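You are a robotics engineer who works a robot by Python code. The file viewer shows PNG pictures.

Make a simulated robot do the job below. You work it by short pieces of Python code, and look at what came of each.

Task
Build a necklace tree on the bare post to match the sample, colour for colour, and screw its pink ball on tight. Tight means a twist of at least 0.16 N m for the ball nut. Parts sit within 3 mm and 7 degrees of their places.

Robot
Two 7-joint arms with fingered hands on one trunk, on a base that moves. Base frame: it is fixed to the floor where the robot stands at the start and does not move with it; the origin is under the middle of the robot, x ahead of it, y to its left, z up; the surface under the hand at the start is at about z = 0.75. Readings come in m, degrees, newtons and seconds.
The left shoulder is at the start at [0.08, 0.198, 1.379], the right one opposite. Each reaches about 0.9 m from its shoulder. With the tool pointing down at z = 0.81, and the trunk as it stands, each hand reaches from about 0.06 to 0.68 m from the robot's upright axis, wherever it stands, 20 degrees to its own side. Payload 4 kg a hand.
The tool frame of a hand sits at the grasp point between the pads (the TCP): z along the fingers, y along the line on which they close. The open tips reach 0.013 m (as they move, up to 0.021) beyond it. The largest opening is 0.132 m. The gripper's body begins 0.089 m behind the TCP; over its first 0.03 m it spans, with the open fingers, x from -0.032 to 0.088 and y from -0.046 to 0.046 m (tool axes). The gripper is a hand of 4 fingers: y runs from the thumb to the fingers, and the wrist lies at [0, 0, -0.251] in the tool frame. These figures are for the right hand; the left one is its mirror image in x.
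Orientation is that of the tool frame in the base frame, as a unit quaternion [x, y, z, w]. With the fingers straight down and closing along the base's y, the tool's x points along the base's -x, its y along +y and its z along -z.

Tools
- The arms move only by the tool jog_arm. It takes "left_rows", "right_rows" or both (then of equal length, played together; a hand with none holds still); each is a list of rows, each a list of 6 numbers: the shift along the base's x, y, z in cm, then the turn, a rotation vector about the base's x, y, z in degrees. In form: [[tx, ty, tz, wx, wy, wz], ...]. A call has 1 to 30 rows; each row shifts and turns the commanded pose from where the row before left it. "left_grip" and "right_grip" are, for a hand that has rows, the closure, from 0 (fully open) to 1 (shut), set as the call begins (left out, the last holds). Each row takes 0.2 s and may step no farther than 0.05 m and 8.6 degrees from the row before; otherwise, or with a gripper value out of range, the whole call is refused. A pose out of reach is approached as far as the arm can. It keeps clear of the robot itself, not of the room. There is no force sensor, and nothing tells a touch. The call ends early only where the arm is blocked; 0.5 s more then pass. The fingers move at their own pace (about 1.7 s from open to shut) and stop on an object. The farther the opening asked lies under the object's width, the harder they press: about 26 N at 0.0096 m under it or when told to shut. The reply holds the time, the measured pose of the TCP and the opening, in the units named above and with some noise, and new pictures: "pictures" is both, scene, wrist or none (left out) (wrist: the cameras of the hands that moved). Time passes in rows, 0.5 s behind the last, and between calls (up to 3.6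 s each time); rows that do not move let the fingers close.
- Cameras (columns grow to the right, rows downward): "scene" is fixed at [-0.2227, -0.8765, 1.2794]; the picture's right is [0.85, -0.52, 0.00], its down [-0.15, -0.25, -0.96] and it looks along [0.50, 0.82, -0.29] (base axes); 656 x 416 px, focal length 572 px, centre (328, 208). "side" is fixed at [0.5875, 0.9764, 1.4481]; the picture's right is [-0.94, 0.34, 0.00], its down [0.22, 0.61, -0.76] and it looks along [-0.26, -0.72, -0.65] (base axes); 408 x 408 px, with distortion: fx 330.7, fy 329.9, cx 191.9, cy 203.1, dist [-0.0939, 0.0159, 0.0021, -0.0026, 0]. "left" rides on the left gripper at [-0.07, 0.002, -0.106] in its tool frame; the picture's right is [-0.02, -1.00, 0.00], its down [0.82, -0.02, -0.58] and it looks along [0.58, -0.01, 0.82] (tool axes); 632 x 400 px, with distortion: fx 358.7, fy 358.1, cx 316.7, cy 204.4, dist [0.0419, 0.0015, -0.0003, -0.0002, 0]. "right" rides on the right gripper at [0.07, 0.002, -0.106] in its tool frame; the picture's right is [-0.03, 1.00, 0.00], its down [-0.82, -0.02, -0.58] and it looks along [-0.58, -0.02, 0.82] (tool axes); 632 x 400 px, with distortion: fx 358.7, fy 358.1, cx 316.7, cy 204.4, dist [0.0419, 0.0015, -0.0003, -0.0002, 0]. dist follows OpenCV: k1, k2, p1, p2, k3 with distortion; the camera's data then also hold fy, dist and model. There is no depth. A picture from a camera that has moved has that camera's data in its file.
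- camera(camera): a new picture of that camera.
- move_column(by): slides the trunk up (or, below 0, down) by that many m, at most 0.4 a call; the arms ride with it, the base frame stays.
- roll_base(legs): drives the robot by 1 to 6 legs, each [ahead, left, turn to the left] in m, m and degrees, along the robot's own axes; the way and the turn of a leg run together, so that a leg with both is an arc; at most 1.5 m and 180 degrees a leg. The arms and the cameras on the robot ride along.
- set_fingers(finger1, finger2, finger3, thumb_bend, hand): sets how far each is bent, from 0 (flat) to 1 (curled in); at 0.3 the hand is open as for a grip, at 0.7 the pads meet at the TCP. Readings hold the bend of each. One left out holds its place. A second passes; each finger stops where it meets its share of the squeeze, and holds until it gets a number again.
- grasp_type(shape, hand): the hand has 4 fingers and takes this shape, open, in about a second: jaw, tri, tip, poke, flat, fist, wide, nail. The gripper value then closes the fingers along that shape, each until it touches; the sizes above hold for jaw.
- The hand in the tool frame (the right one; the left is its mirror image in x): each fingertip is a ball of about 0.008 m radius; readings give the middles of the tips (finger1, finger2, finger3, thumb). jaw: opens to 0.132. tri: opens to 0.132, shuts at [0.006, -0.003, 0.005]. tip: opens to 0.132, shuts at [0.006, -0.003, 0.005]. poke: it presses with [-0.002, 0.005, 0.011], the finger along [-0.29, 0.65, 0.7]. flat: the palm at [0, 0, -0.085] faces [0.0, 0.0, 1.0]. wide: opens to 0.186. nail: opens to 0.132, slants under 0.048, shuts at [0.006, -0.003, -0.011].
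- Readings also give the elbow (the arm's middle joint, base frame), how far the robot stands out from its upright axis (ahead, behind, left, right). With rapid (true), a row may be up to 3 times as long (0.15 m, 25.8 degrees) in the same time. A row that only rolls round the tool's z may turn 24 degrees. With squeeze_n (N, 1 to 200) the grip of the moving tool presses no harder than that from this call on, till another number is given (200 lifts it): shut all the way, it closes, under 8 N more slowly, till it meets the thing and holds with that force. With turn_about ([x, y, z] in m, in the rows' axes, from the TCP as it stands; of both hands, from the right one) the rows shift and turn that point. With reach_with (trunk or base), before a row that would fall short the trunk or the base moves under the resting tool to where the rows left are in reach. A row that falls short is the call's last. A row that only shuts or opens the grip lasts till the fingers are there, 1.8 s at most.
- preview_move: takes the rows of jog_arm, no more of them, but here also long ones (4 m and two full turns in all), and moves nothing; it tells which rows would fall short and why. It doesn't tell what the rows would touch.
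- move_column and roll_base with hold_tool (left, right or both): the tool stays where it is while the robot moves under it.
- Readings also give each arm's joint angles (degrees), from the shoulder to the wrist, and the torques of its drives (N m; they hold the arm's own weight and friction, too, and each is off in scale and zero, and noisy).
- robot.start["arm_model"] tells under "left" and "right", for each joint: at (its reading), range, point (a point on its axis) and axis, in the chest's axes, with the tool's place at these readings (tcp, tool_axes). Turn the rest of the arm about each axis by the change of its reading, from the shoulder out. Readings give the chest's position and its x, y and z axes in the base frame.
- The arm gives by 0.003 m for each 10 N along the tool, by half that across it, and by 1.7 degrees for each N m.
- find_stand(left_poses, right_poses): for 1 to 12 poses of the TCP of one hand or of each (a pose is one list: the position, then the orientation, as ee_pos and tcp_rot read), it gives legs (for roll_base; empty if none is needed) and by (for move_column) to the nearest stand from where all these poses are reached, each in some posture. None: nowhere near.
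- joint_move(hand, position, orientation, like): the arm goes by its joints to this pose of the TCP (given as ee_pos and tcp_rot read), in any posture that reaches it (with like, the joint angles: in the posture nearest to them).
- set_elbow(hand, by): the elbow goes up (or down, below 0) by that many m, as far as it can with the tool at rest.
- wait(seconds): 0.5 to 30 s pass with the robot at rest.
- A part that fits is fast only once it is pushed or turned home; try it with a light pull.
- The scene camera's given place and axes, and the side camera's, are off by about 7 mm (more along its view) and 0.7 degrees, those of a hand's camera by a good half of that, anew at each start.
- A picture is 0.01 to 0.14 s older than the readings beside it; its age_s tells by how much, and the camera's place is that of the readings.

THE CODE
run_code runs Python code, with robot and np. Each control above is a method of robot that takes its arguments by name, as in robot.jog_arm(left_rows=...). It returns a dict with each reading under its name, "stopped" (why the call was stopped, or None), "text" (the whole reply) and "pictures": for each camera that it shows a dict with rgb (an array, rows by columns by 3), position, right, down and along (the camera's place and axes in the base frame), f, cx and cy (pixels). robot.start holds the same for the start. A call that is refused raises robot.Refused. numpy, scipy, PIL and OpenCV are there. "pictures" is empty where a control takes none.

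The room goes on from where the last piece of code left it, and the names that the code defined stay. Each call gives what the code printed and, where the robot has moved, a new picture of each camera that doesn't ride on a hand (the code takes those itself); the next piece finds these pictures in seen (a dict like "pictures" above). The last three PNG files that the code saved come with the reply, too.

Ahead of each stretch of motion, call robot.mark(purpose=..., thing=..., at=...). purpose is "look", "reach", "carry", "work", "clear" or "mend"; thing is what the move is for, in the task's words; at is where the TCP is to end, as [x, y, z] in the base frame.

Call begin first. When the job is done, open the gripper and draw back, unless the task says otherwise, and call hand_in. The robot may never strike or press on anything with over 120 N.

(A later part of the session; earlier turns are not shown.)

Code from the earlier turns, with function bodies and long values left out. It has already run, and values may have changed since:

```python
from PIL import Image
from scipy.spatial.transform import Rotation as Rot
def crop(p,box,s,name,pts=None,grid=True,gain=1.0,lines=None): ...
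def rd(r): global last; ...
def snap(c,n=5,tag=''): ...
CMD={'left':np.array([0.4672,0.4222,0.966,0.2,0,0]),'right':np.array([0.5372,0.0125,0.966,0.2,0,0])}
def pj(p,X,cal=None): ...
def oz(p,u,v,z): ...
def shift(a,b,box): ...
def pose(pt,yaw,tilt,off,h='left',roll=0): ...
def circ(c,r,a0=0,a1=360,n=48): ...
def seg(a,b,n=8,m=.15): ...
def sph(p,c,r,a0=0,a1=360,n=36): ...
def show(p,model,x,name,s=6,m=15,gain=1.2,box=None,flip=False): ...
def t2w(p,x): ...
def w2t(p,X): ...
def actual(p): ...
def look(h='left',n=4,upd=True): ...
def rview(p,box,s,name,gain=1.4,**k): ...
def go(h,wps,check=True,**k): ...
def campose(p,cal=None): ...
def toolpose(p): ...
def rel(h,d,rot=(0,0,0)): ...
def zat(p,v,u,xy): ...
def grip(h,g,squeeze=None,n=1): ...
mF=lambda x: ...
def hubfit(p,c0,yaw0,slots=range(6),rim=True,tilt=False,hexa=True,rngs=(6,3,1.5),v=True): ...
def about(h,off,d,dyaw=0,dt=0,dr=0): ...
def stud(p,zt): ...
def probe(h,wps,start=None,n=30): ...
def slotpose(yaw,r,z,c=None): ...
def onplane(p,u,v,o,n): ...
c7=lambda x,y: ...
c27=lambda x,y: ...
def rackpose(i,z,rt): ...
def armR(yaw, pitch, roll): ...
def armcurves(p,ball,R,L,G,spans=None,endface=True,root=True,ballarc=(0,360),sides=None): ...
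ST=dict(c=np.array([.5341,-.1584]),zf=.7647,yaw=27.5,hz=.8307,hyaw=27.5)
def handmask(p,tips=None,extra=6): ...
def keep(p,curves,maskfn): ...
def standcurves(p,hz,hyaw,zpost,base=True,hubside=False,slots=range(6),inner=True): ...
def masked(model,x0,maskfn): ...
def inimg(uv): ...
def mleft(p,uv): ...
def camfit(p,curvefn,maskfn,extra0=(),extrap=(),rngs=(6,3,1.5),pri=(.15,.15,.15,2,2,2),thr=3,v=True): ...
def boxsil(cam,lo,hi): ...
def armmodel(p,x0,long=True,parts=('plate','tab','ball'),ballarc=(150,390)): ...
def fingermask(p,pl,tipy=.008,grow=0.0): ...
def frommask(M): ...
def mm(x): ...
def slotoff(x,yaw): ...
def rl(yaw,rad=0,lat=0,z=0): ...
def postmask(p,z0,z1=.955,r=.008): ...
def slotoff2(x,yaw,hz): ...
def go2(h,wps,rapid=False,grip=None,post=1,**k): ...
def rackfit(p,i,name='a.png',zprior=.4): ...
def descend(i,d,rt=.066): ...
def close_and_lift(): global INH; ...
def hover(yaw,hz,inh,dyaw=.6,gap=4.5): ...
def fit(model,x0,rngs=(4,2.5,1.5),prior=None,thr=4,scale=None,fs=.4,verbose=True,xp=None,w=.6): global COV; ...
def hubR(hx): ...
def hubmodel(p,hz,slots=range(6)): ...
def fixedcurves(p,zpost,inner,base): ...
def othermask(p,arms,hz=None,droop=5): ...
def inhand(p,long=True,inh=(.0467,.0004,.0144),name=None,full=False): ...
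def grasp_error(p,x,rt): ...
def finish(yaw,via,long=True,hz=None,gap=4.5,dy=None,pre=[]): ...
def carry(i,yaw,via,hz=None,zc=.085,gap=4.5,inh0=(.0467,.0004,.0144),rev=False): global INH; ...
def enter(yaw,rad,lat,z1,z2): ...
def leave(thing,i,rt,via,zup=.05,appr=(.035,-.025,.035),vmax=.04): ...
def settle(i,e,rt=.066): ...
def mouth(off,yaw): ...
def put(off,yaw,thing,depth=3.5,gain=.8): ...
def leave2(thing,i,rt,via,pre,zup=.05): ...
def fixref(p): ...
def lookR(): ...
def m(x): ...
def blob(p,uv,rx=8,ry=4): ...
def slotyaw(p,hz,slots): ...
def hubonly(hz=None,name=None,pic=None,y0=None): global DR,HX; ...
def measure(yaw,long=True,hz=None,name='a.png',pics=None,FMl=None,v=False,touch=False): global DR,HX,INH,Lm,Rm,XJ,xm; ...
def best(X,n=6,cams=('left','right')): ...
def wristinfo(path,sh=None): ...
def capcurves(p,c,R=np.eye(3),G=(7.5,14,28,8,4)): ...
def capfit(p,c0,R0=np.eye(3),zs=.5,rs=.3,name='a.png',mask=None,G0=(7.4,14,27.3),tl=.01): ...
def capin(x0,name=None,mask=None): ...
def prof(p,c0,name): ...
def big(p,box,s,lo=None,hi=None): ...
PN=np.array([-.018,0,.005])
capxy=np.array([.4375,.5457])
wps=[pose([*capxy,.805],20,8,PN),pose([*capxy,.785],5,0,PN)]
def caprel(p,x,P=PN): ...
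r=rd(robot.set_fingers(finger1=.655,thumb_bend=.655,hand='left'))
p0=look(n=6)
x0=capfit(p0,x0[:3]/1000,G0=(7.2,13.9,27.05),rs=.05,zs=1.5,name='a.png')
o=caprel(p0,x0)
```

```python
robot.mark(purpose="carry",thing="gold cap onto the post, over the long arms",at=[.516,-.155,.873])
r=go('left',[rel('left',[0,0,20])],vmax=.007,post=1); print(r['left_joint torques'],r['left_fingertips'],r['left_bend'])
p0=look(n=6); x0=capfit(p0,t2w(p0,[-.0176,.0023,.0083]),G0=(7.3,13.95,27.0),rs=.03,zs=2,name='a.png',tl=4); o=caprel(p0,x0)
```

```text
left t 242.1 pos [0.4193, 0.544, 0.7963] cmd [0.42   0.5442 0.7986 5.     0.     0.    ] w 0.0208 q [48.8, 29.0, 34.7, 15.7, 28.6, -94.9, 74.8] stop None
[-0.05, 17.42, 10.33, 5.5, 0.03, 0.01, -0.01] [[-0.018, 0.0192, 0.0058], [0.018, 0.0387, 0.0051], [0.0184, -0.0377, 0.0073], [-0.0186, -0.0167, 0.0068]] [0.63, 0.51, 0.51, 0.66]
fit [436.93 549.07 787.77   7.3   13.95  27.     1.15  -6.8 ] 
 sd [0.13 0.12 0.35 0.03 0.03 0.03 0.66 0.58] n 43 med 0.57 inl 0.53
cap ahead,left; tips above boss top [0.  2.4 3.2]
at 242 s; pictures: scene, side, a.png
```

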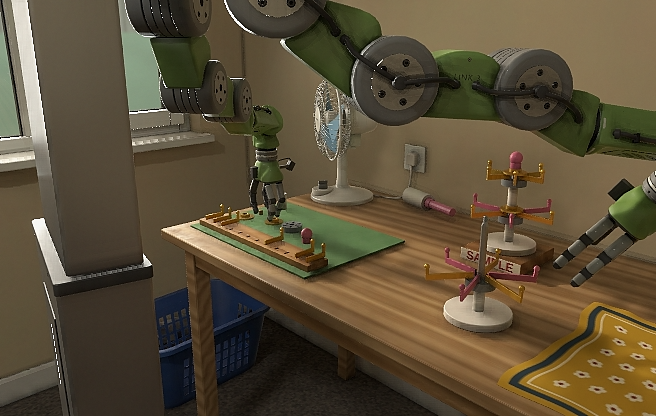

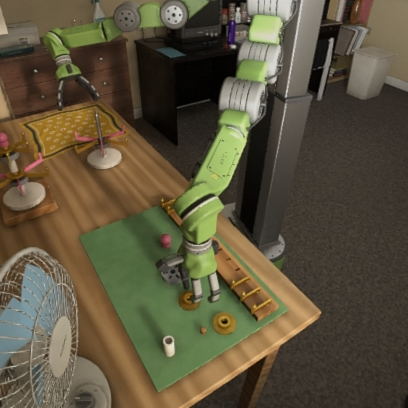

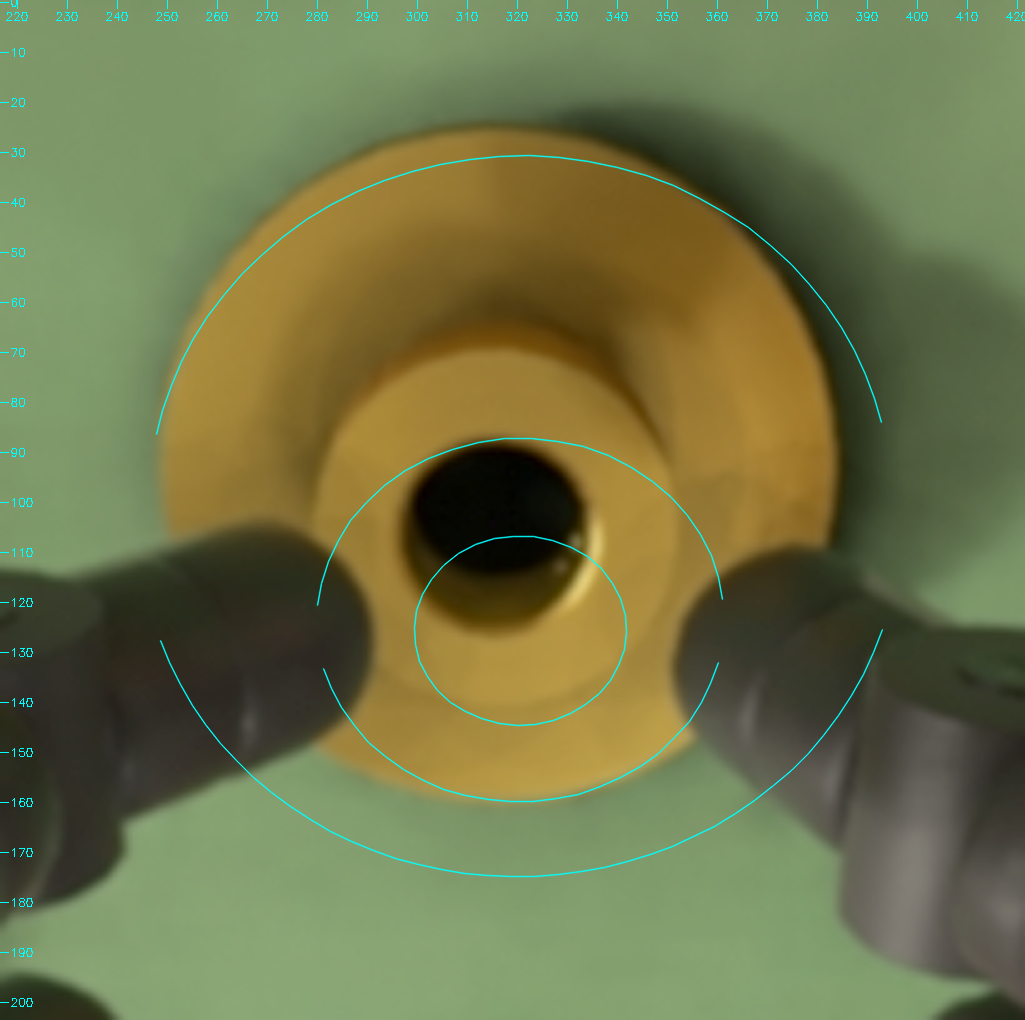

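```python
robot.mark(purpose="mend",thing="gold cap for the lower tier: nail pinch on its boss",at=[.419,.549,.76])
r=go('left',[rel('left',[0,3,9])],vmax=.009)
r=rd(robot.grasp_type(shape='nail',hand='left')); print(r['left_shape'],r['left_bend'],r['left_fingertips'])
r=go('left',[rel('left',[0,0,0])],grip=.71,squeeze=10,nmin=1); print(r['left_gripper_width'],r['left_bend'],r['left_fingertips'])
p0=look(n=6); x0=capfit(p0,oz(p0,*pj(p0,[.4370,.5500,.7693])[0],.7693),G0=(7.3,13.95,27.0),rs=.05,zs=1.5,name='a.png')
crop(p0,(0,0,632,400),2,'b.png',gain=1.3,lines=[pj(p0,sph(p0,t2w(p0,t),.008)) for t in r['left_fingertips']])
```

```text
left t 242.9 pos [0.4187, 0.5471, 0.8052] cmd [0.42   0.5472 0.8076 5.     0.     0.    ] w 0.0208 q [49.1, 28.9, 36.1, 15.5, 29.2, -96.3, 75.1] stop None
nail [0.31, 0.31, 0.31, 0.32] [[-0.0176, 0.073, 0.0053], [0.0183, 0.0733, 0.0059], [0.0175, -0.0724, 0.0068], [-0.0189, -0.0717, 0.006]]
left t 246.5 pos [0.4188, 0.5471, 0.805] cmd [0.42   0.5472 0.8076 5.     0.     0.    ] w 0.0384 q [49.1, 28.9, 36.1, 15.5, 29.2, -96.3, 75.1] stop None
0.0384 [0.63, 0.63, 0.63, 0.47] [[-0.0183, 0.0273, -0.0109], [0.0181, 0.0266, -0.0105], [0.0176, -0.0272, -0.0105], [-0.018, -0.0275, -0.0116]]
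fit [436.22 549.24 769.45   7.31  13.97  26.99  -0.     0.  ] 
 sd [0.1  0.04 0.3  0.03 0.03 0.04 0.01 0.01] n 152 med 0.23 inl 0.8
at 247 s; pictures: scene, side, a.png, b.png
```

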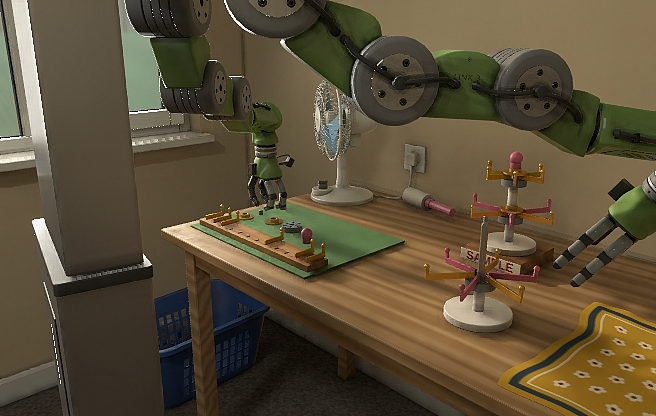

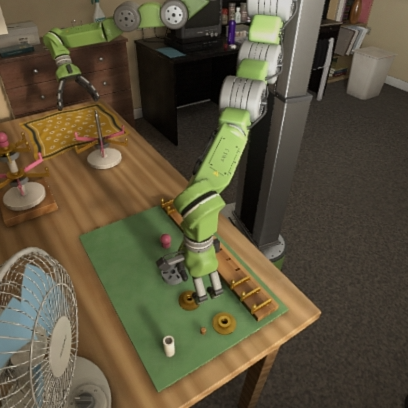

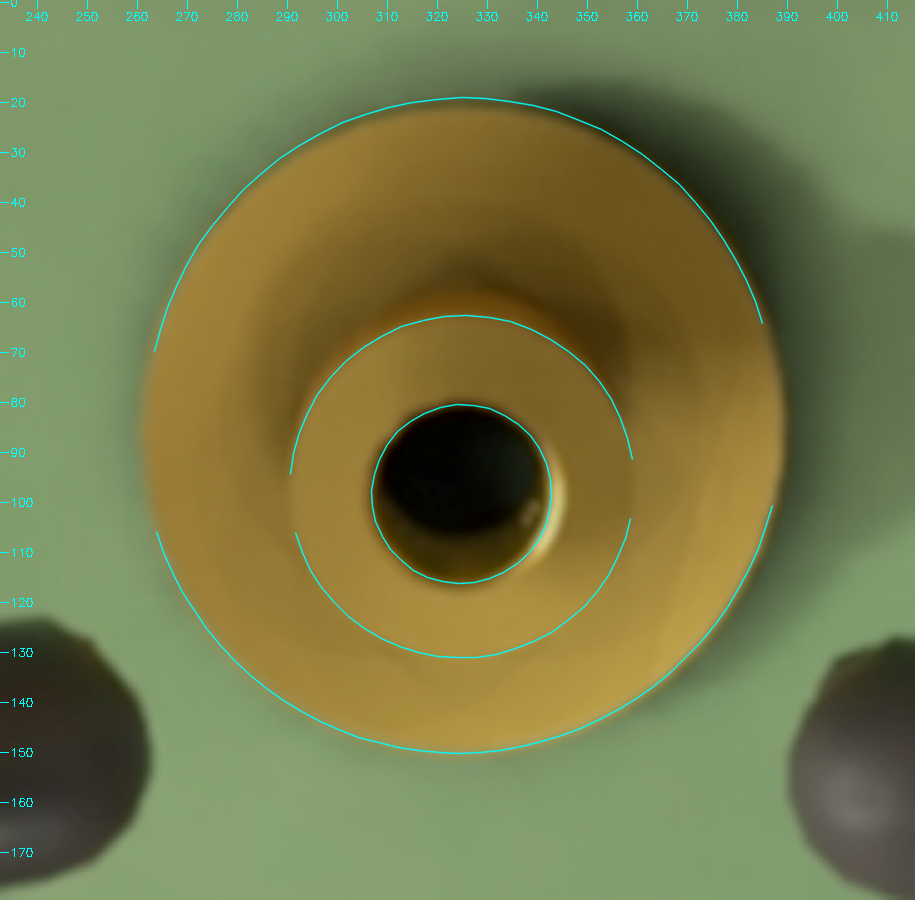

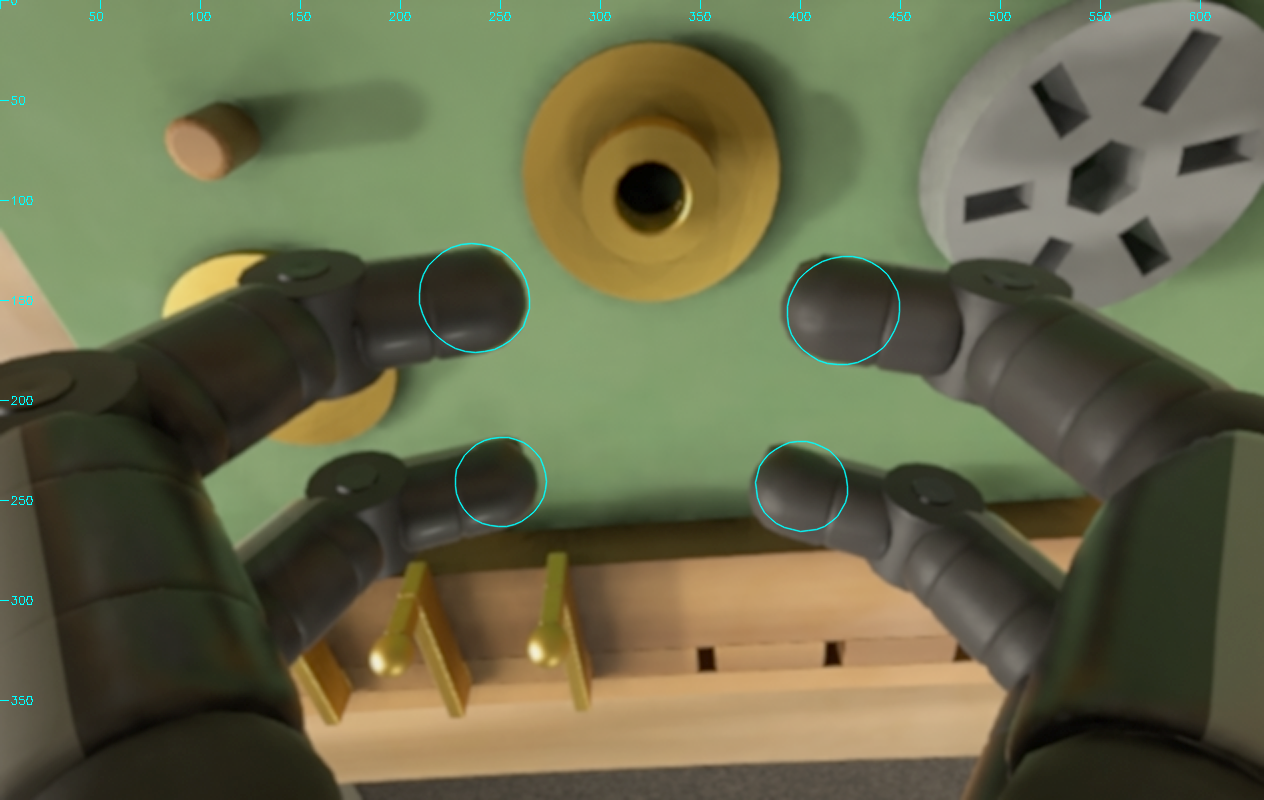

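```python
r=rd(robot.move_column(by=-.09,hold_tool='both')); print(r['text'])
```

```text
time_s: 248.8
left_ee_pos: [0.4188, 0.5471, 0.8069]
left_tcp_rot: [-0.044, 0.999, 0.001, 0.0]
left_gripper_width: 0.0385
left_shape: nail
left_bend: [0.63, 0.63, 0.63, 0.47]
left_fingertips: [[-0.0183, 0.0273, -0.0109], [0.0181, 0.0266, -0.0105], [0.0176, -0.0272, -0.0105], [-0.018, -0.0275, -0.0116]]
left_joint angles: [49.1, 27.2, 36.5, 21.1, 31.8, -102.2, 77.7]
left_joint torques: [0.25, 16.99, 10.92, 5.79, 0.04, -0.06, -0.02]
left_elbow: [0.2172, 0.3173, 1.1221]
right_ee_pos: [0.5856, -0.3401, 0.9256]
right_tcp_rot: [0.755, -0.582, -0.24, -0.183]
right_gripper_width: 0.1318
right_shape: jaw
right_bend: [0.3, 0.3, 0.3, 0.3]
right_fingertips: [[0.0182, 0.0747, 0.0051], [-0.0179, 0.0735, 0.0046], [-0.0181, -0.0748, 0.0052], [0.018, -0.0739, 0.0049]]
right_joint angles: [21.6, 50.2, 25.8, 8.1, 159.9, 132.5, -82.8]
right_joint torques: [-0.36, 19.69, 12.15, 5.73, 0.46, 0.46, -0.05]
right_elbow: [0.3425, -0.3712, 1.1993]
right hand out of reach, approached as far as the arm can: row 1
trunk travel left (down, up): [-0.724, 0.116]
robot x, y, heading: [-0.0188, -0.0635, 0.2]
stands out: [0.701, 0.275, 0.687, 0.478]
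chest position: [-0.0142, -0.0622, 1.3138]
chest axes: [[1.0, 0.0022, -0.003], [-0.0022, 1.0, -0.0006], [0.003, 0.0006, 1.0]]
at 249 s; pictures: scene, side
```

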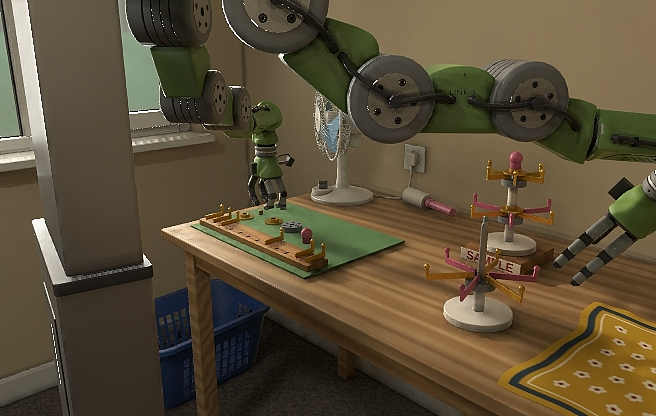

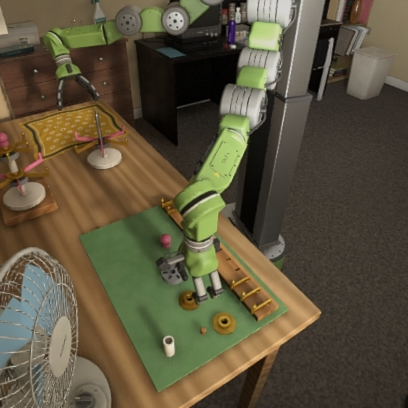

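```python
capxy=np.array([.4364,.5492]); P4=np.array([0,0,-.011])
pL=snap('left',4); CMD['left'][:3]=actual(pL)[:3]+[.0005,-.0005,.002]
wps=[[*capxy,.792,-60,0,0],[*capxy,.772,-60,0,0]]
print(probe('left',wps+[[*capxy,.754,-60,0,0]]))
robot.mark(purpose="reach",thing="gold cap for the lower tier",at=[*map(float,capxy),.755])
r=go('left',wps,grip=.635,vmax=.012,post=1,blend=.006); print(r['left_gripper_width'],r['left_fingertips'],r['left_joint torques'],r['chest position'])
p0=look(n=6); x0=capfit(p0,[*capxy,.7693],G0=(7.3,13.95,27.0),rs=.05,zs=1.5,name=None); o=caprel(p0,x0,P4)
crop(p0,(0,0,632,400),2,'b.png',gain=1.3,lines=[pj(p0,c[1]) for c in capcurves(p0,x0[:3]/1000,G=(7.3,13.95,27,8,4))])
```

```text
(9, 'every row is in reach')
left t 251.7 pos [0.4359, 0.5506, 0.771] cmd [  0.4364   0.5492   0.772  -60.       0.       0.    ] w 0.0484 q [47.9, 39.3, 16.9, 22.1, 28.1, -93.5, 10.0] stop None
0.0484 [[-0.0186, 0.0323, -0.0113], [0.0181, 0.0314, -0.0104], [0.018, -0.0317, -0.0109], [-0.018, -0.0319, -0.011]] [-0.02, 18.41, 10.35, 5.41, 0.01, -0.02, -0.01] [-0.0142, -0.0623, 1.3138]
fit [437.74 549.72 769.39   7.43  13.95  26.97   0.     0.  ] 
 sd [0.09 0.13 0.24 0.04 0.04 0.05 0.01 0.01] n 122 med 0.23 inl 0.68
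cap ahead,left; tips above boss top [ 1.3  1.8 12.1]
at 252 s; pictures: scene, side, b.png
```

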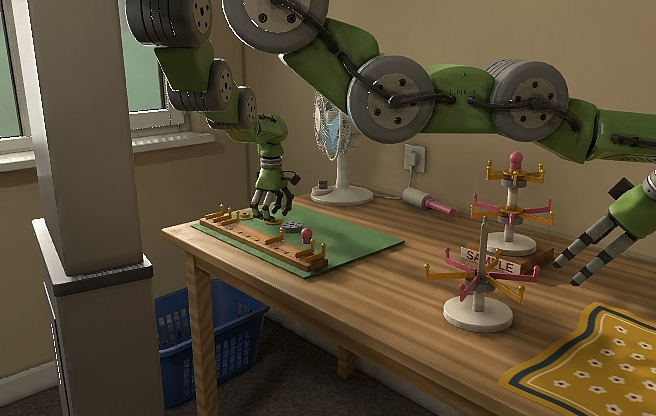

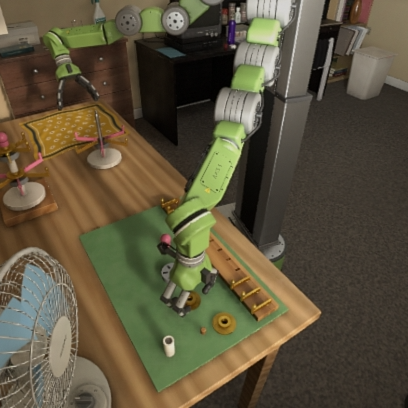

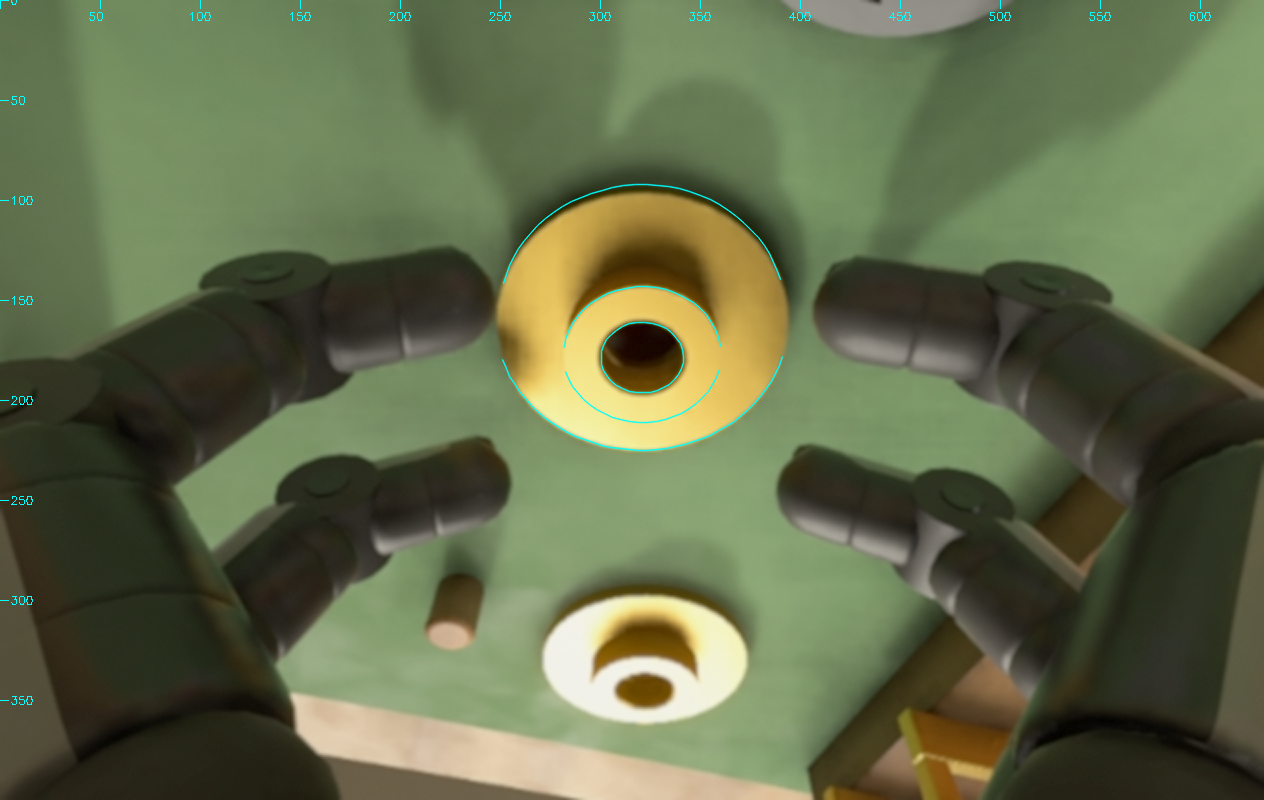

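```python
r=go('left',[rel('left',rl(-60,1.2,1.4,-6)),rel('left',rl(-60,1.2,1.4,-o[2]-3.6))],vmax=.004,post=1,blend=.002); print(r['left_joint torques'],r['left_fingertips'])
p0=look(n=6); x0=capfit(p0,x0[:3]/1000,G0=(7.3,13.95,27.0),rs=.05,zs=1.5,name=None); o=caprel(p0,x0,P4)
crop(p0,(200,70,450,290),4,'b.png',gain=1.5)
```

```text
left t 252.9 pos [0.439, 0.5504, 0.7563] cmd [  0.4382   0.5489   0.7563 -60.       0.       0.    ] w 0.0484 q [47.7, 44.5, 9.9, 19.8, 25.9, -88.2, 8.2] stop None
[-0.49, 18.14, 9.12, 4.32, 0.12, 0.04, -0.06] [[-0.0186, 0.0323, -0.0113], [0.0181, 0.0314, -0.0104], [0.018, -0.0317, -0.0109], [-0.018, -0.0319, -0.011]]
fit [437.89 549.31 770.04   7.45  13.95  26.96   0.     0.  ] 
 sd [0.09 0.13 0.21 0.04 0.04 0.05 0.01 0.01] n 108 med 0.17 inl 0.67
cap ahead,left; tips above boss top [-0.2 -0.2 -3. ]
at 253 s; pictures: scene, side, b.png
```

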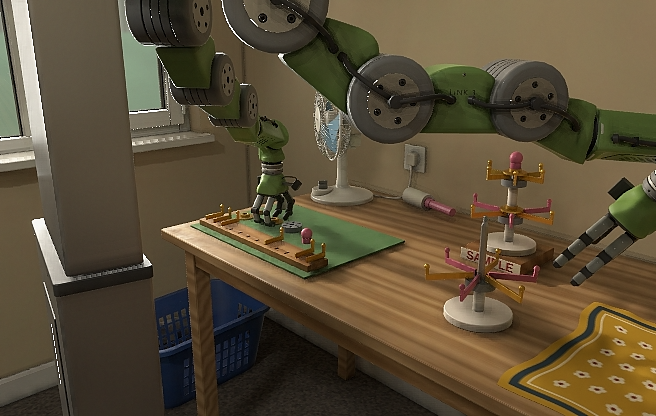

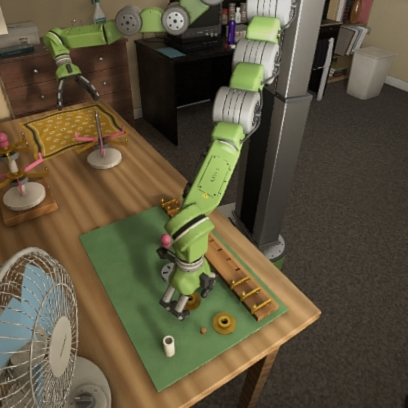

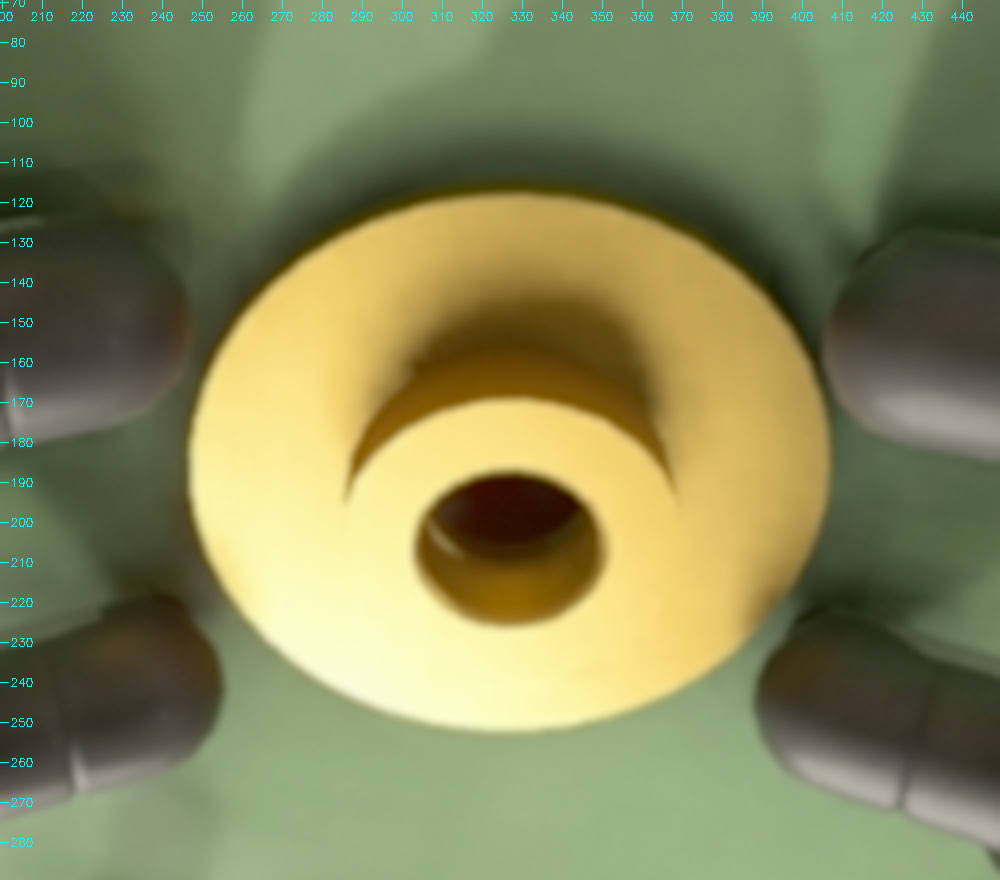

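```python
r=grip('left',1.0,squeeze=12); print(r['left_joint torques'])
p0=look(n=6); x0=capfit(p0,x0[:3]/1000,G0=(7.3,13.95,27.0),rs=.05,zs=2,name=None,tl=3); o=caprel(p0,x0,P4)
crop(p0,(200,70,450,290),4,'b.png',gain=1.5)
```

```text
grip 0.0385 nail [[-0.0174, 0.0269, -0.0112], [0.0171, 0.0264, -0.011], [0.0178, -0.0271, -0.0112], [-0.0186, -0.0281, -0.0105]] None
[0.39, 17.67, 8.91, 4.64, 0.04, -0.18, 0.0]
fit [438.72 550.73 769.26   7.43  13.93  26.97   0.38   0.34] 
 sd [0.14 0.19 0.33 0.04 0.04 0.05 0.21 0.2 ] n 113 med 0.28 inl 0.65
cap ahead,left; tips above boss top [-1.3  0.9 -2.4]
at 254 s; pictures: scene, side, b.png
```

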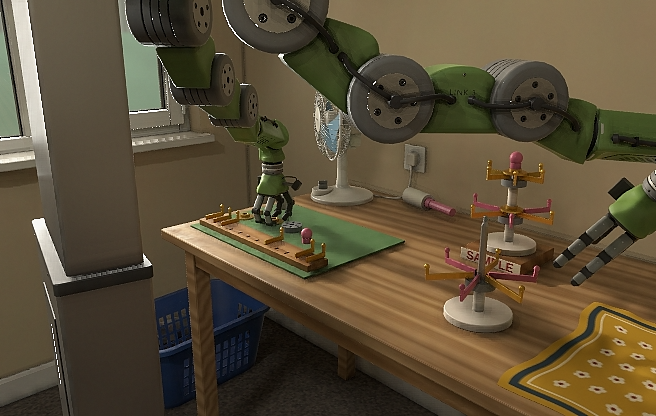

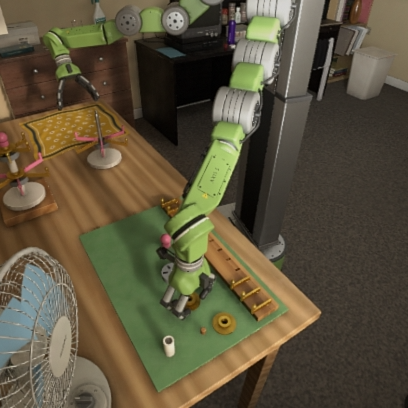

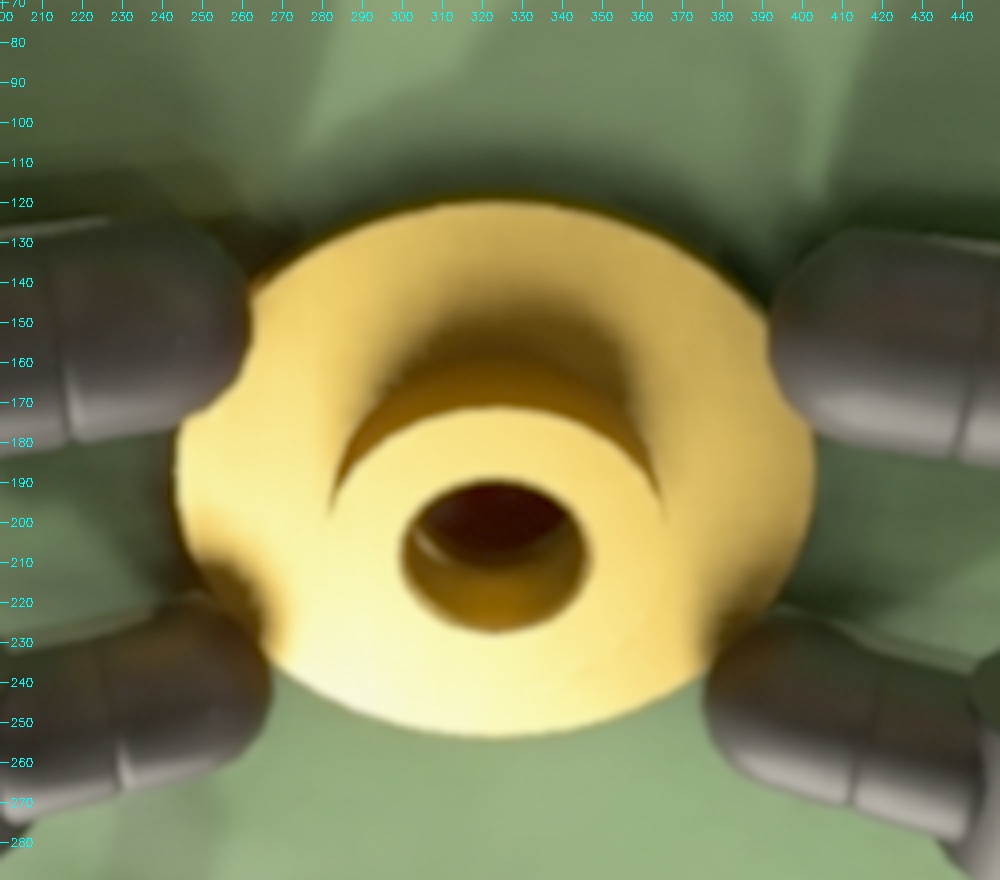

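```python
robot.mark(purpose="carry",thing="gold cap onto the post, over the long arms",at=[.534,-.158,.873])
r=go('left',[rel('left',[0,0,18])],vmax=.007,post=1); print(r['left_joint torques'],r['left_fingertips'],r['left_bend'])
p0=look(n=6); crop(p0,(200,70,450,290),4,'b.png',gain=1.5)
x0=capfit(p0,t2w(p0,[.0013,.0009,-.0134]),G0=(7.3,13.95,27.0),rs=.05,zs=2,name=None,tl=3); o=caprel(p0,x0,P4)
```

```text
left t 255.4 pos [0.4387, 0.5519, 0.772] cmd [  0.4382   0.5489   0.7743 -60.       0.       0.    ] w 0.0378 q [47.8, 39.6, 17.2, 21.6, 28.1, -93.6, 10.3] stop None
[0.11, 18.31, 10.25, 5.42, 0.09, -0.11, 0.03] [[-0.0174, 0.0269, -0.0112], [0.0171, 0.0264, -0.011], [0.0178, -0.0271, -0.0112], [-0.0186, -0.0281, -0.0105]] [0.63, 0.63, 0.63, 0.47]
fit [437.2  552.48 785.13   7.39  13.99  26.95   1.68   0.63] 
 sd [0.13 0.16 0.3  0.05 0.04 0.05 0.21 0.22] n 113 med 0.46 inl 0.58
cap ahead,left; tips above boss top [-2.2  0.4 -0.6]
at 255 s; pictures: scene, side, b.png
```

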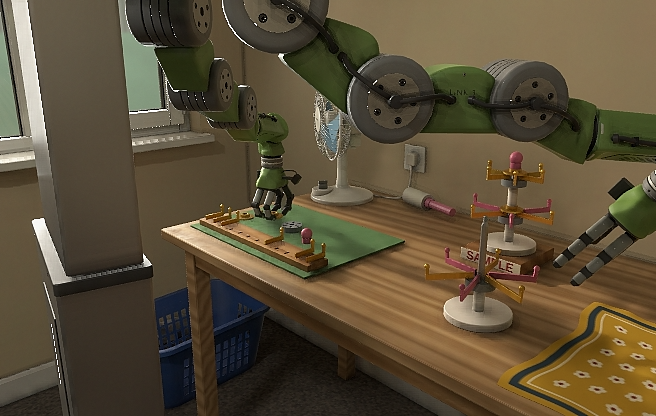

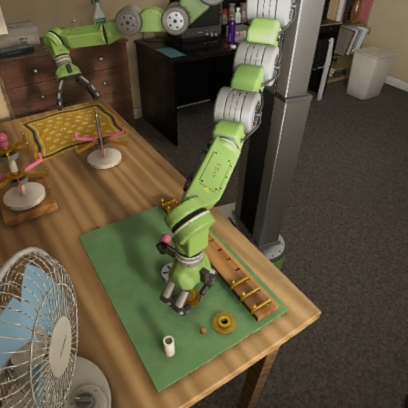

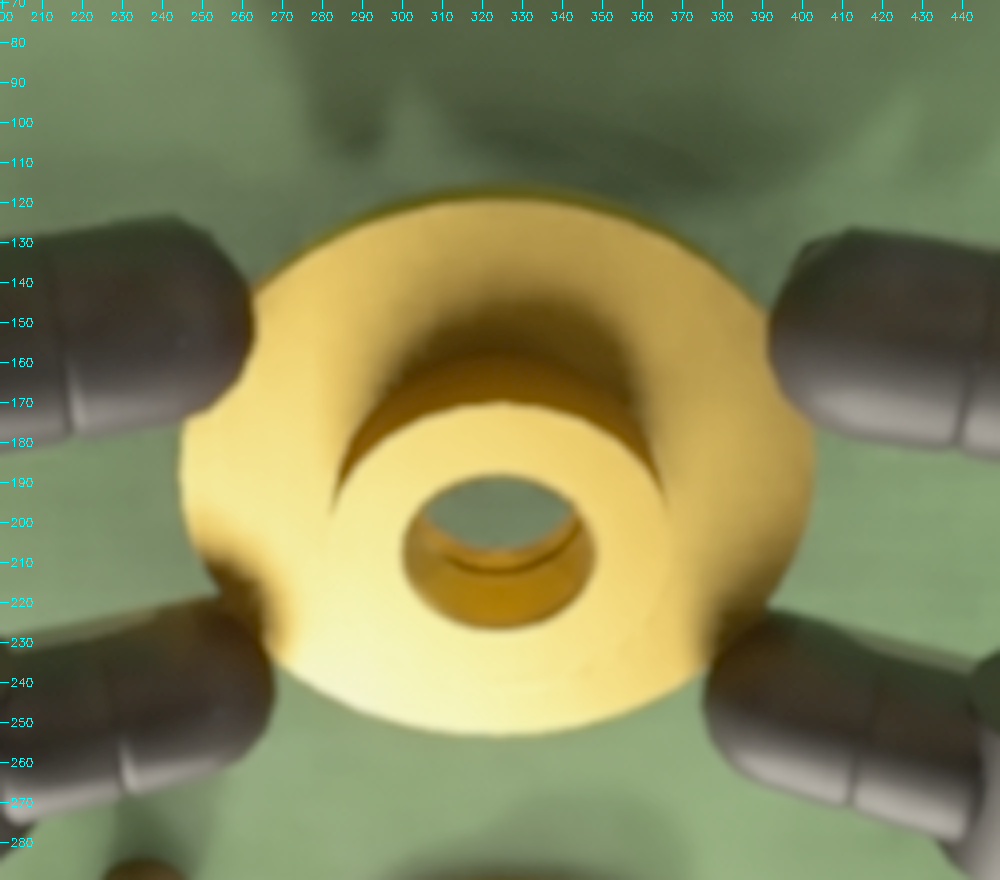

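```python
p1=look(n=6); print(shift(p0,p1,(270,150,380,245)))
def capm(p,x):
    R=Rot.from_rotvec(np.radians([x[3],x[4],0])).as_matrix(); c=x[:3]/1000
    t=campose(p)[1]; d=t-c; az=np.degrees(np.arctan2(d[1],d[0])); z=np.zeros(3)
    cs=[circ(z,.00745,n=36),circ(z,.01397,az-70,az+70,24),circ([0,0,-.0085],.02695,az-32,az+32,16),circ([0,0,-.0085],.02695,az+145,az+215,16),circ([0,0,-.0085],.02695,az+82,az+100,6),circ([0,0,-.0085],.02695,az-100,az-82,6)]
    return [(p,C@R.T+c) for C in cs]
def capheld(p,q0,name=None):
    x=fit(lambda x:capm(p,x),np.r_[t2w(p,q0)*1000,0,0],rngs=(4,2,1.5),prior=[3,3,2,3,3],thr=2.5)
    if name: show(p,lambda x:capm(p,x),x,name,s=5,m=25,gain=1.2)
    q=w2t(p,x[:3]/1000); print('cap in tool',(q*1000).round(1),'tilt',x[3:].round(1)); return q,x
qc,xc=capheld(p1,np.array([.001,.0004,-.0125]),'a.png')
hv=pose([*ST['c'],.9554+.012+.010],-10,0,qc)
wps=[rel('left',[0,0,70]),[.53,.25,.93,-40,0,0],[.545,-.06,1.0,-15,0,0],hv+[0,0,.02,0,0,0],hv]
print(hv,probe('left',wps+[hv-[0,0,.1,0,0,0]]))
```

```text
[ 0.0263 -0.0148]
fit [438.03 551.5  787.34   1.09   0.38] 
 sd [0.07 0.09 0.18 0.19 0.21] n 103 med 0.33 inl 0.72
cap in tool [  1.    0.6 -13.8] tilt [1.1 0.4]
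[  0.5349  -0.1592   0.9636 -10.       0.       0.    ] (21, 'every row is in reach')
at 255 s; pictures: scene, side, a.png
```

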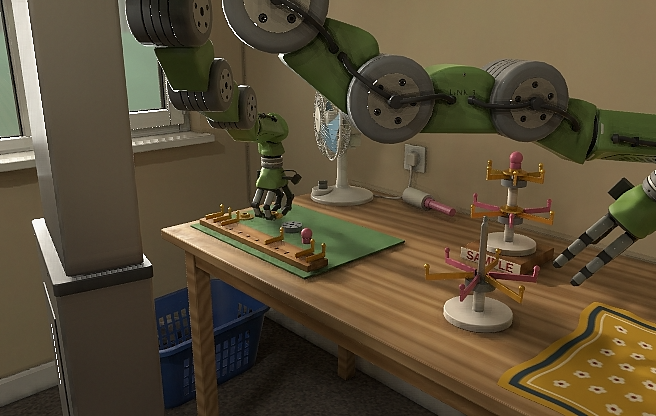

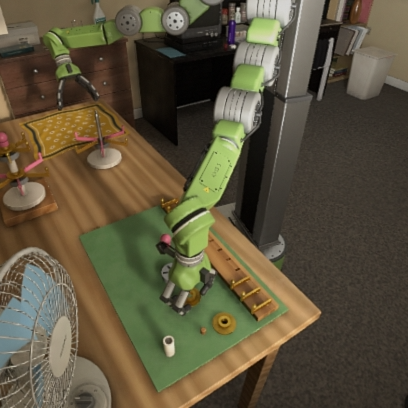

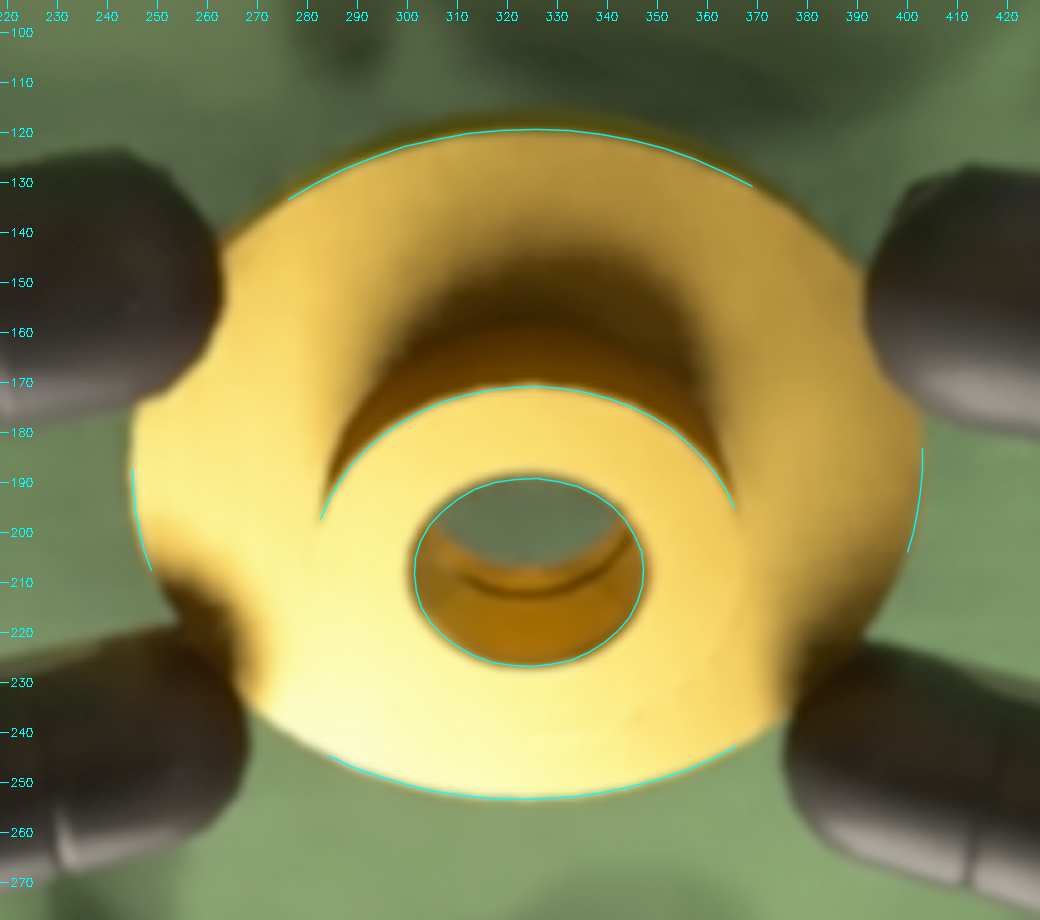

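```python
r=go('left',wps,vmax=.038,blend=.05,post=1); print(r['left_joint torques'],r['left_fingertips'])
pL=look(n=6); pR=snap('right',6)
qc,xc=capheld(pL,qc)
def postlines(p,z0=.90):
    c=ST['c']; L=[circ([*c,.9554],.0035),circ([*c,.945],.0035),circ([*c,.937],.0069),circ([*c,z0],.0069),seg([*c,z0],[*c,.9554],2,0)]
    return [pj(p,C) for C in L]
a=crop(pL,(220,60,430,290),4,None,gain=1.3,lines=postlines(pL)+[pj(pL,c[1]) for c in capm(pL,xc)])
uv=pj(pR,[*ST['c'],.96])[0].astype(int)
b=rview(pR,(uv[0]-55,uv[1]-60,uv[0]+55,uv[1]+55),8,None,lines=postlines(pR)+[pj(pR,circ(xc[:3]/1000-[0,0,.012],.027))])
Image.fromarray(np.hstack([a,b])).save('a.png'); print(xc.round(1),ST['c'])
```

```text
left t 260.6 pos [0.5356, -0.1599, 0.962] cmd [  0.5349  -0.1592   0.9636 -10.       0.       0.    ] w 0.0367 q [-32.1, 30.1, 64.1, 2.4, 40.1, -118.9, 152.4] stop None
[-0.27, 17.43, 11.41, 6.06, 0.01, 0.05, 0.01] [[-0.0177, 0.0263, -0.0112], [0.0178, 0.0262, -0.0108], [0.0183, -0.0248, -0.0112], [-0.0175, -0.0283, -0.0103]]
fit [ 534.49 -160.59  974.32    0.55    1.31] 
 sd [0.11 0.05 0.2  0.26 0.19] n 100 med 0.34 inl 0.71
cap in tool [  0.4   0.6 -12.6] tilt [0.5 1.3]
[ 534.5 -160.6  974.3    0.5    1.3] [ 0.5341 -0.1584]
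at 261 s; pictures: scene, side, a.png
```

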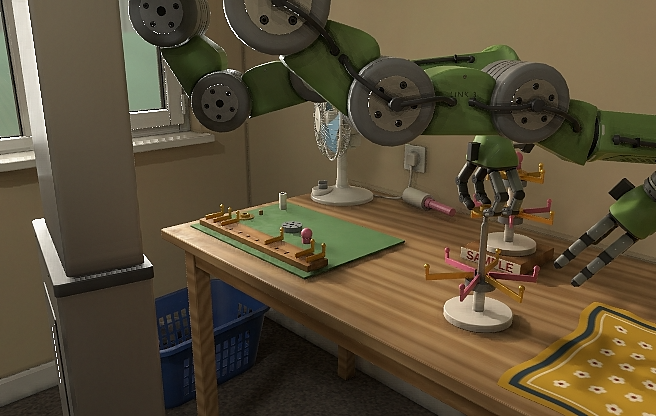

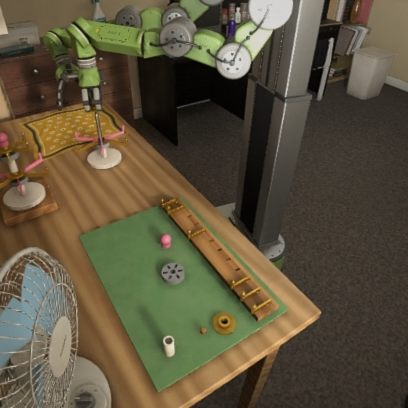

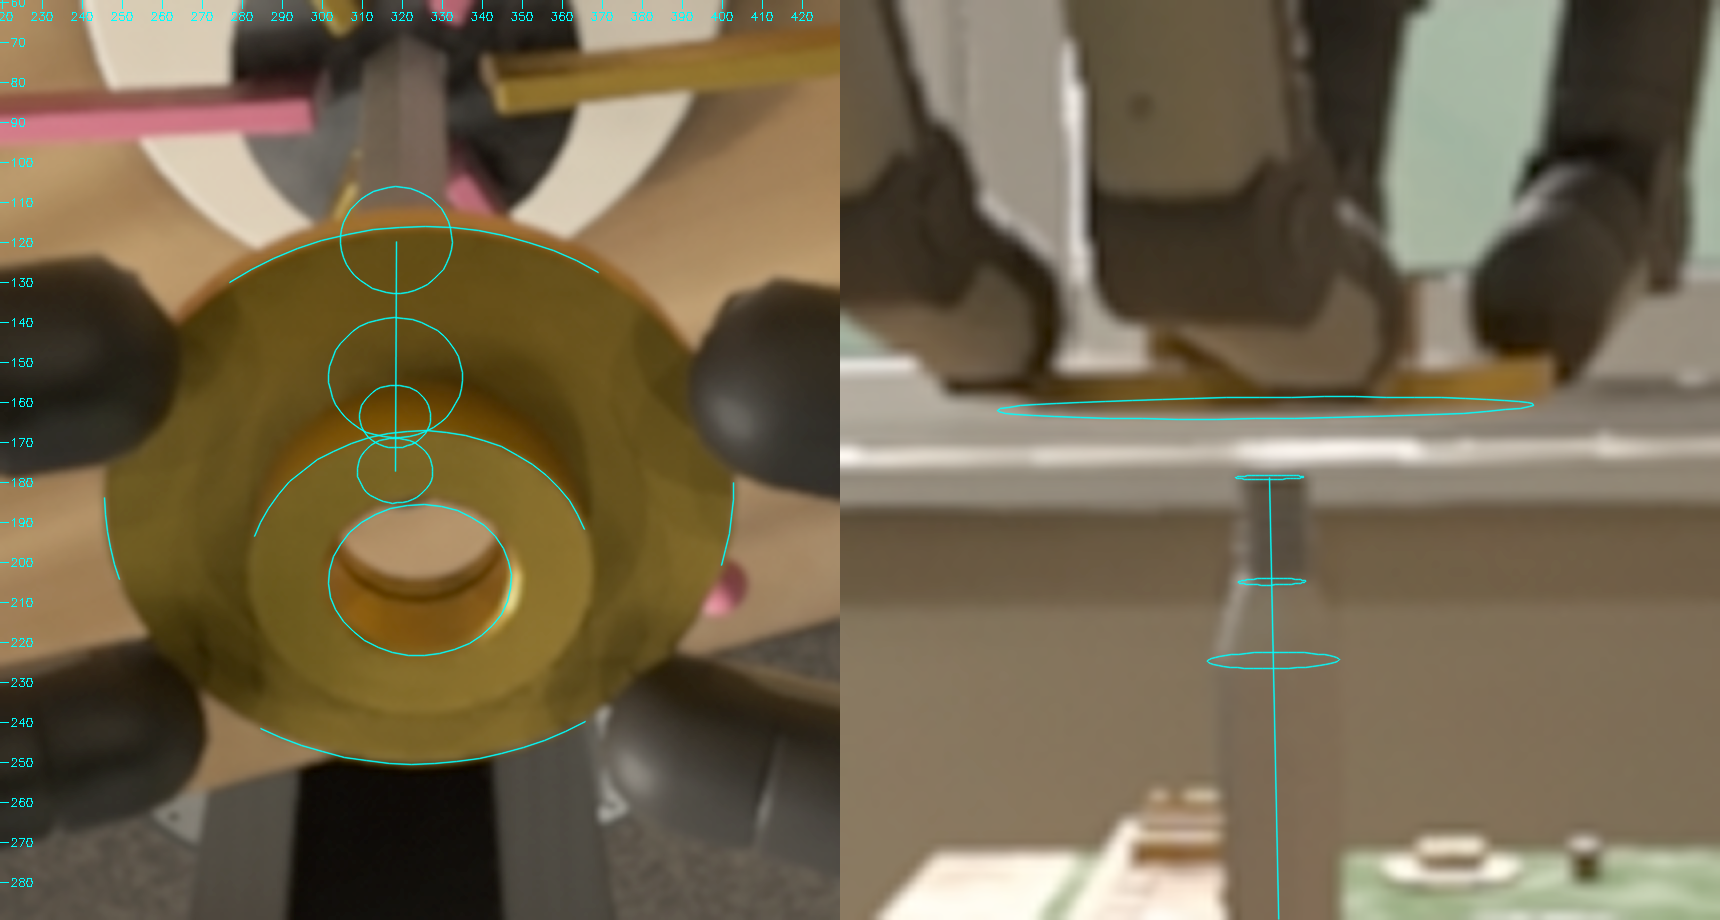

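```python
r=go('left',[rel('left',[-1.3,1.2,-6]),rel('left',[-1.3,1.2,-20])],vmax=.004,blend=.002); print(r['left_joint torques'],r['left_fingertips'])
pL=look(n=4); pR=snap('right',4)
qc,xc=capheld(pL,qc)
a=crop(pL,(220,60,430,290),4,None,gain=1.3,lines=postlines(pL)[:1]+[pj(pL,c[1]) for c in capm(pL,xc)])
uv=pj(pR,[*ST['c'],.95])[0].astype(int)
b=rview(pR,(uv[0]-55,uv[1]-60,uv[0]+55,uv[1]+55),8,None)
Image.fromarray(np.hstack([a,b])).save('a.png'); print(xc.round(1),ST['c'])
```

```text
left t 262.9 pos [0.5343, -0.1575, 0.9412] cmd [  0.5336  -0.158    0.9436 -10.       0.       0.    ] w 0.0368 q [-31.9, 27.6, 63.0, 5.7, 39.8, -118.2, 151.8] stop None
[0.26, 17.22, 11.32, 6.09, 0.09, -0.08, -0.02] [[-0.0177, 0.0263, -0.0112], [0.0178, 0.0262, -0.0108], [0.0183, -0.0248, -0.0112], [-0.0175, -0.0283, -0.0103]]
fit [ 532.96 -156.5   955.26    0.9     0.39] 
 sd [0.13 0.05 0.25 0.31 0.2 ] n 92 med 0.25 inl 0.64
cap in tool [  0.8   0.7 -12. ] tilt [0.9 0.4]
[ 533.  -156.5  955.3    0.9    0.4] [ 0.5341 -0.1584]
at 263 s; pictures: scene, side, a.png
```

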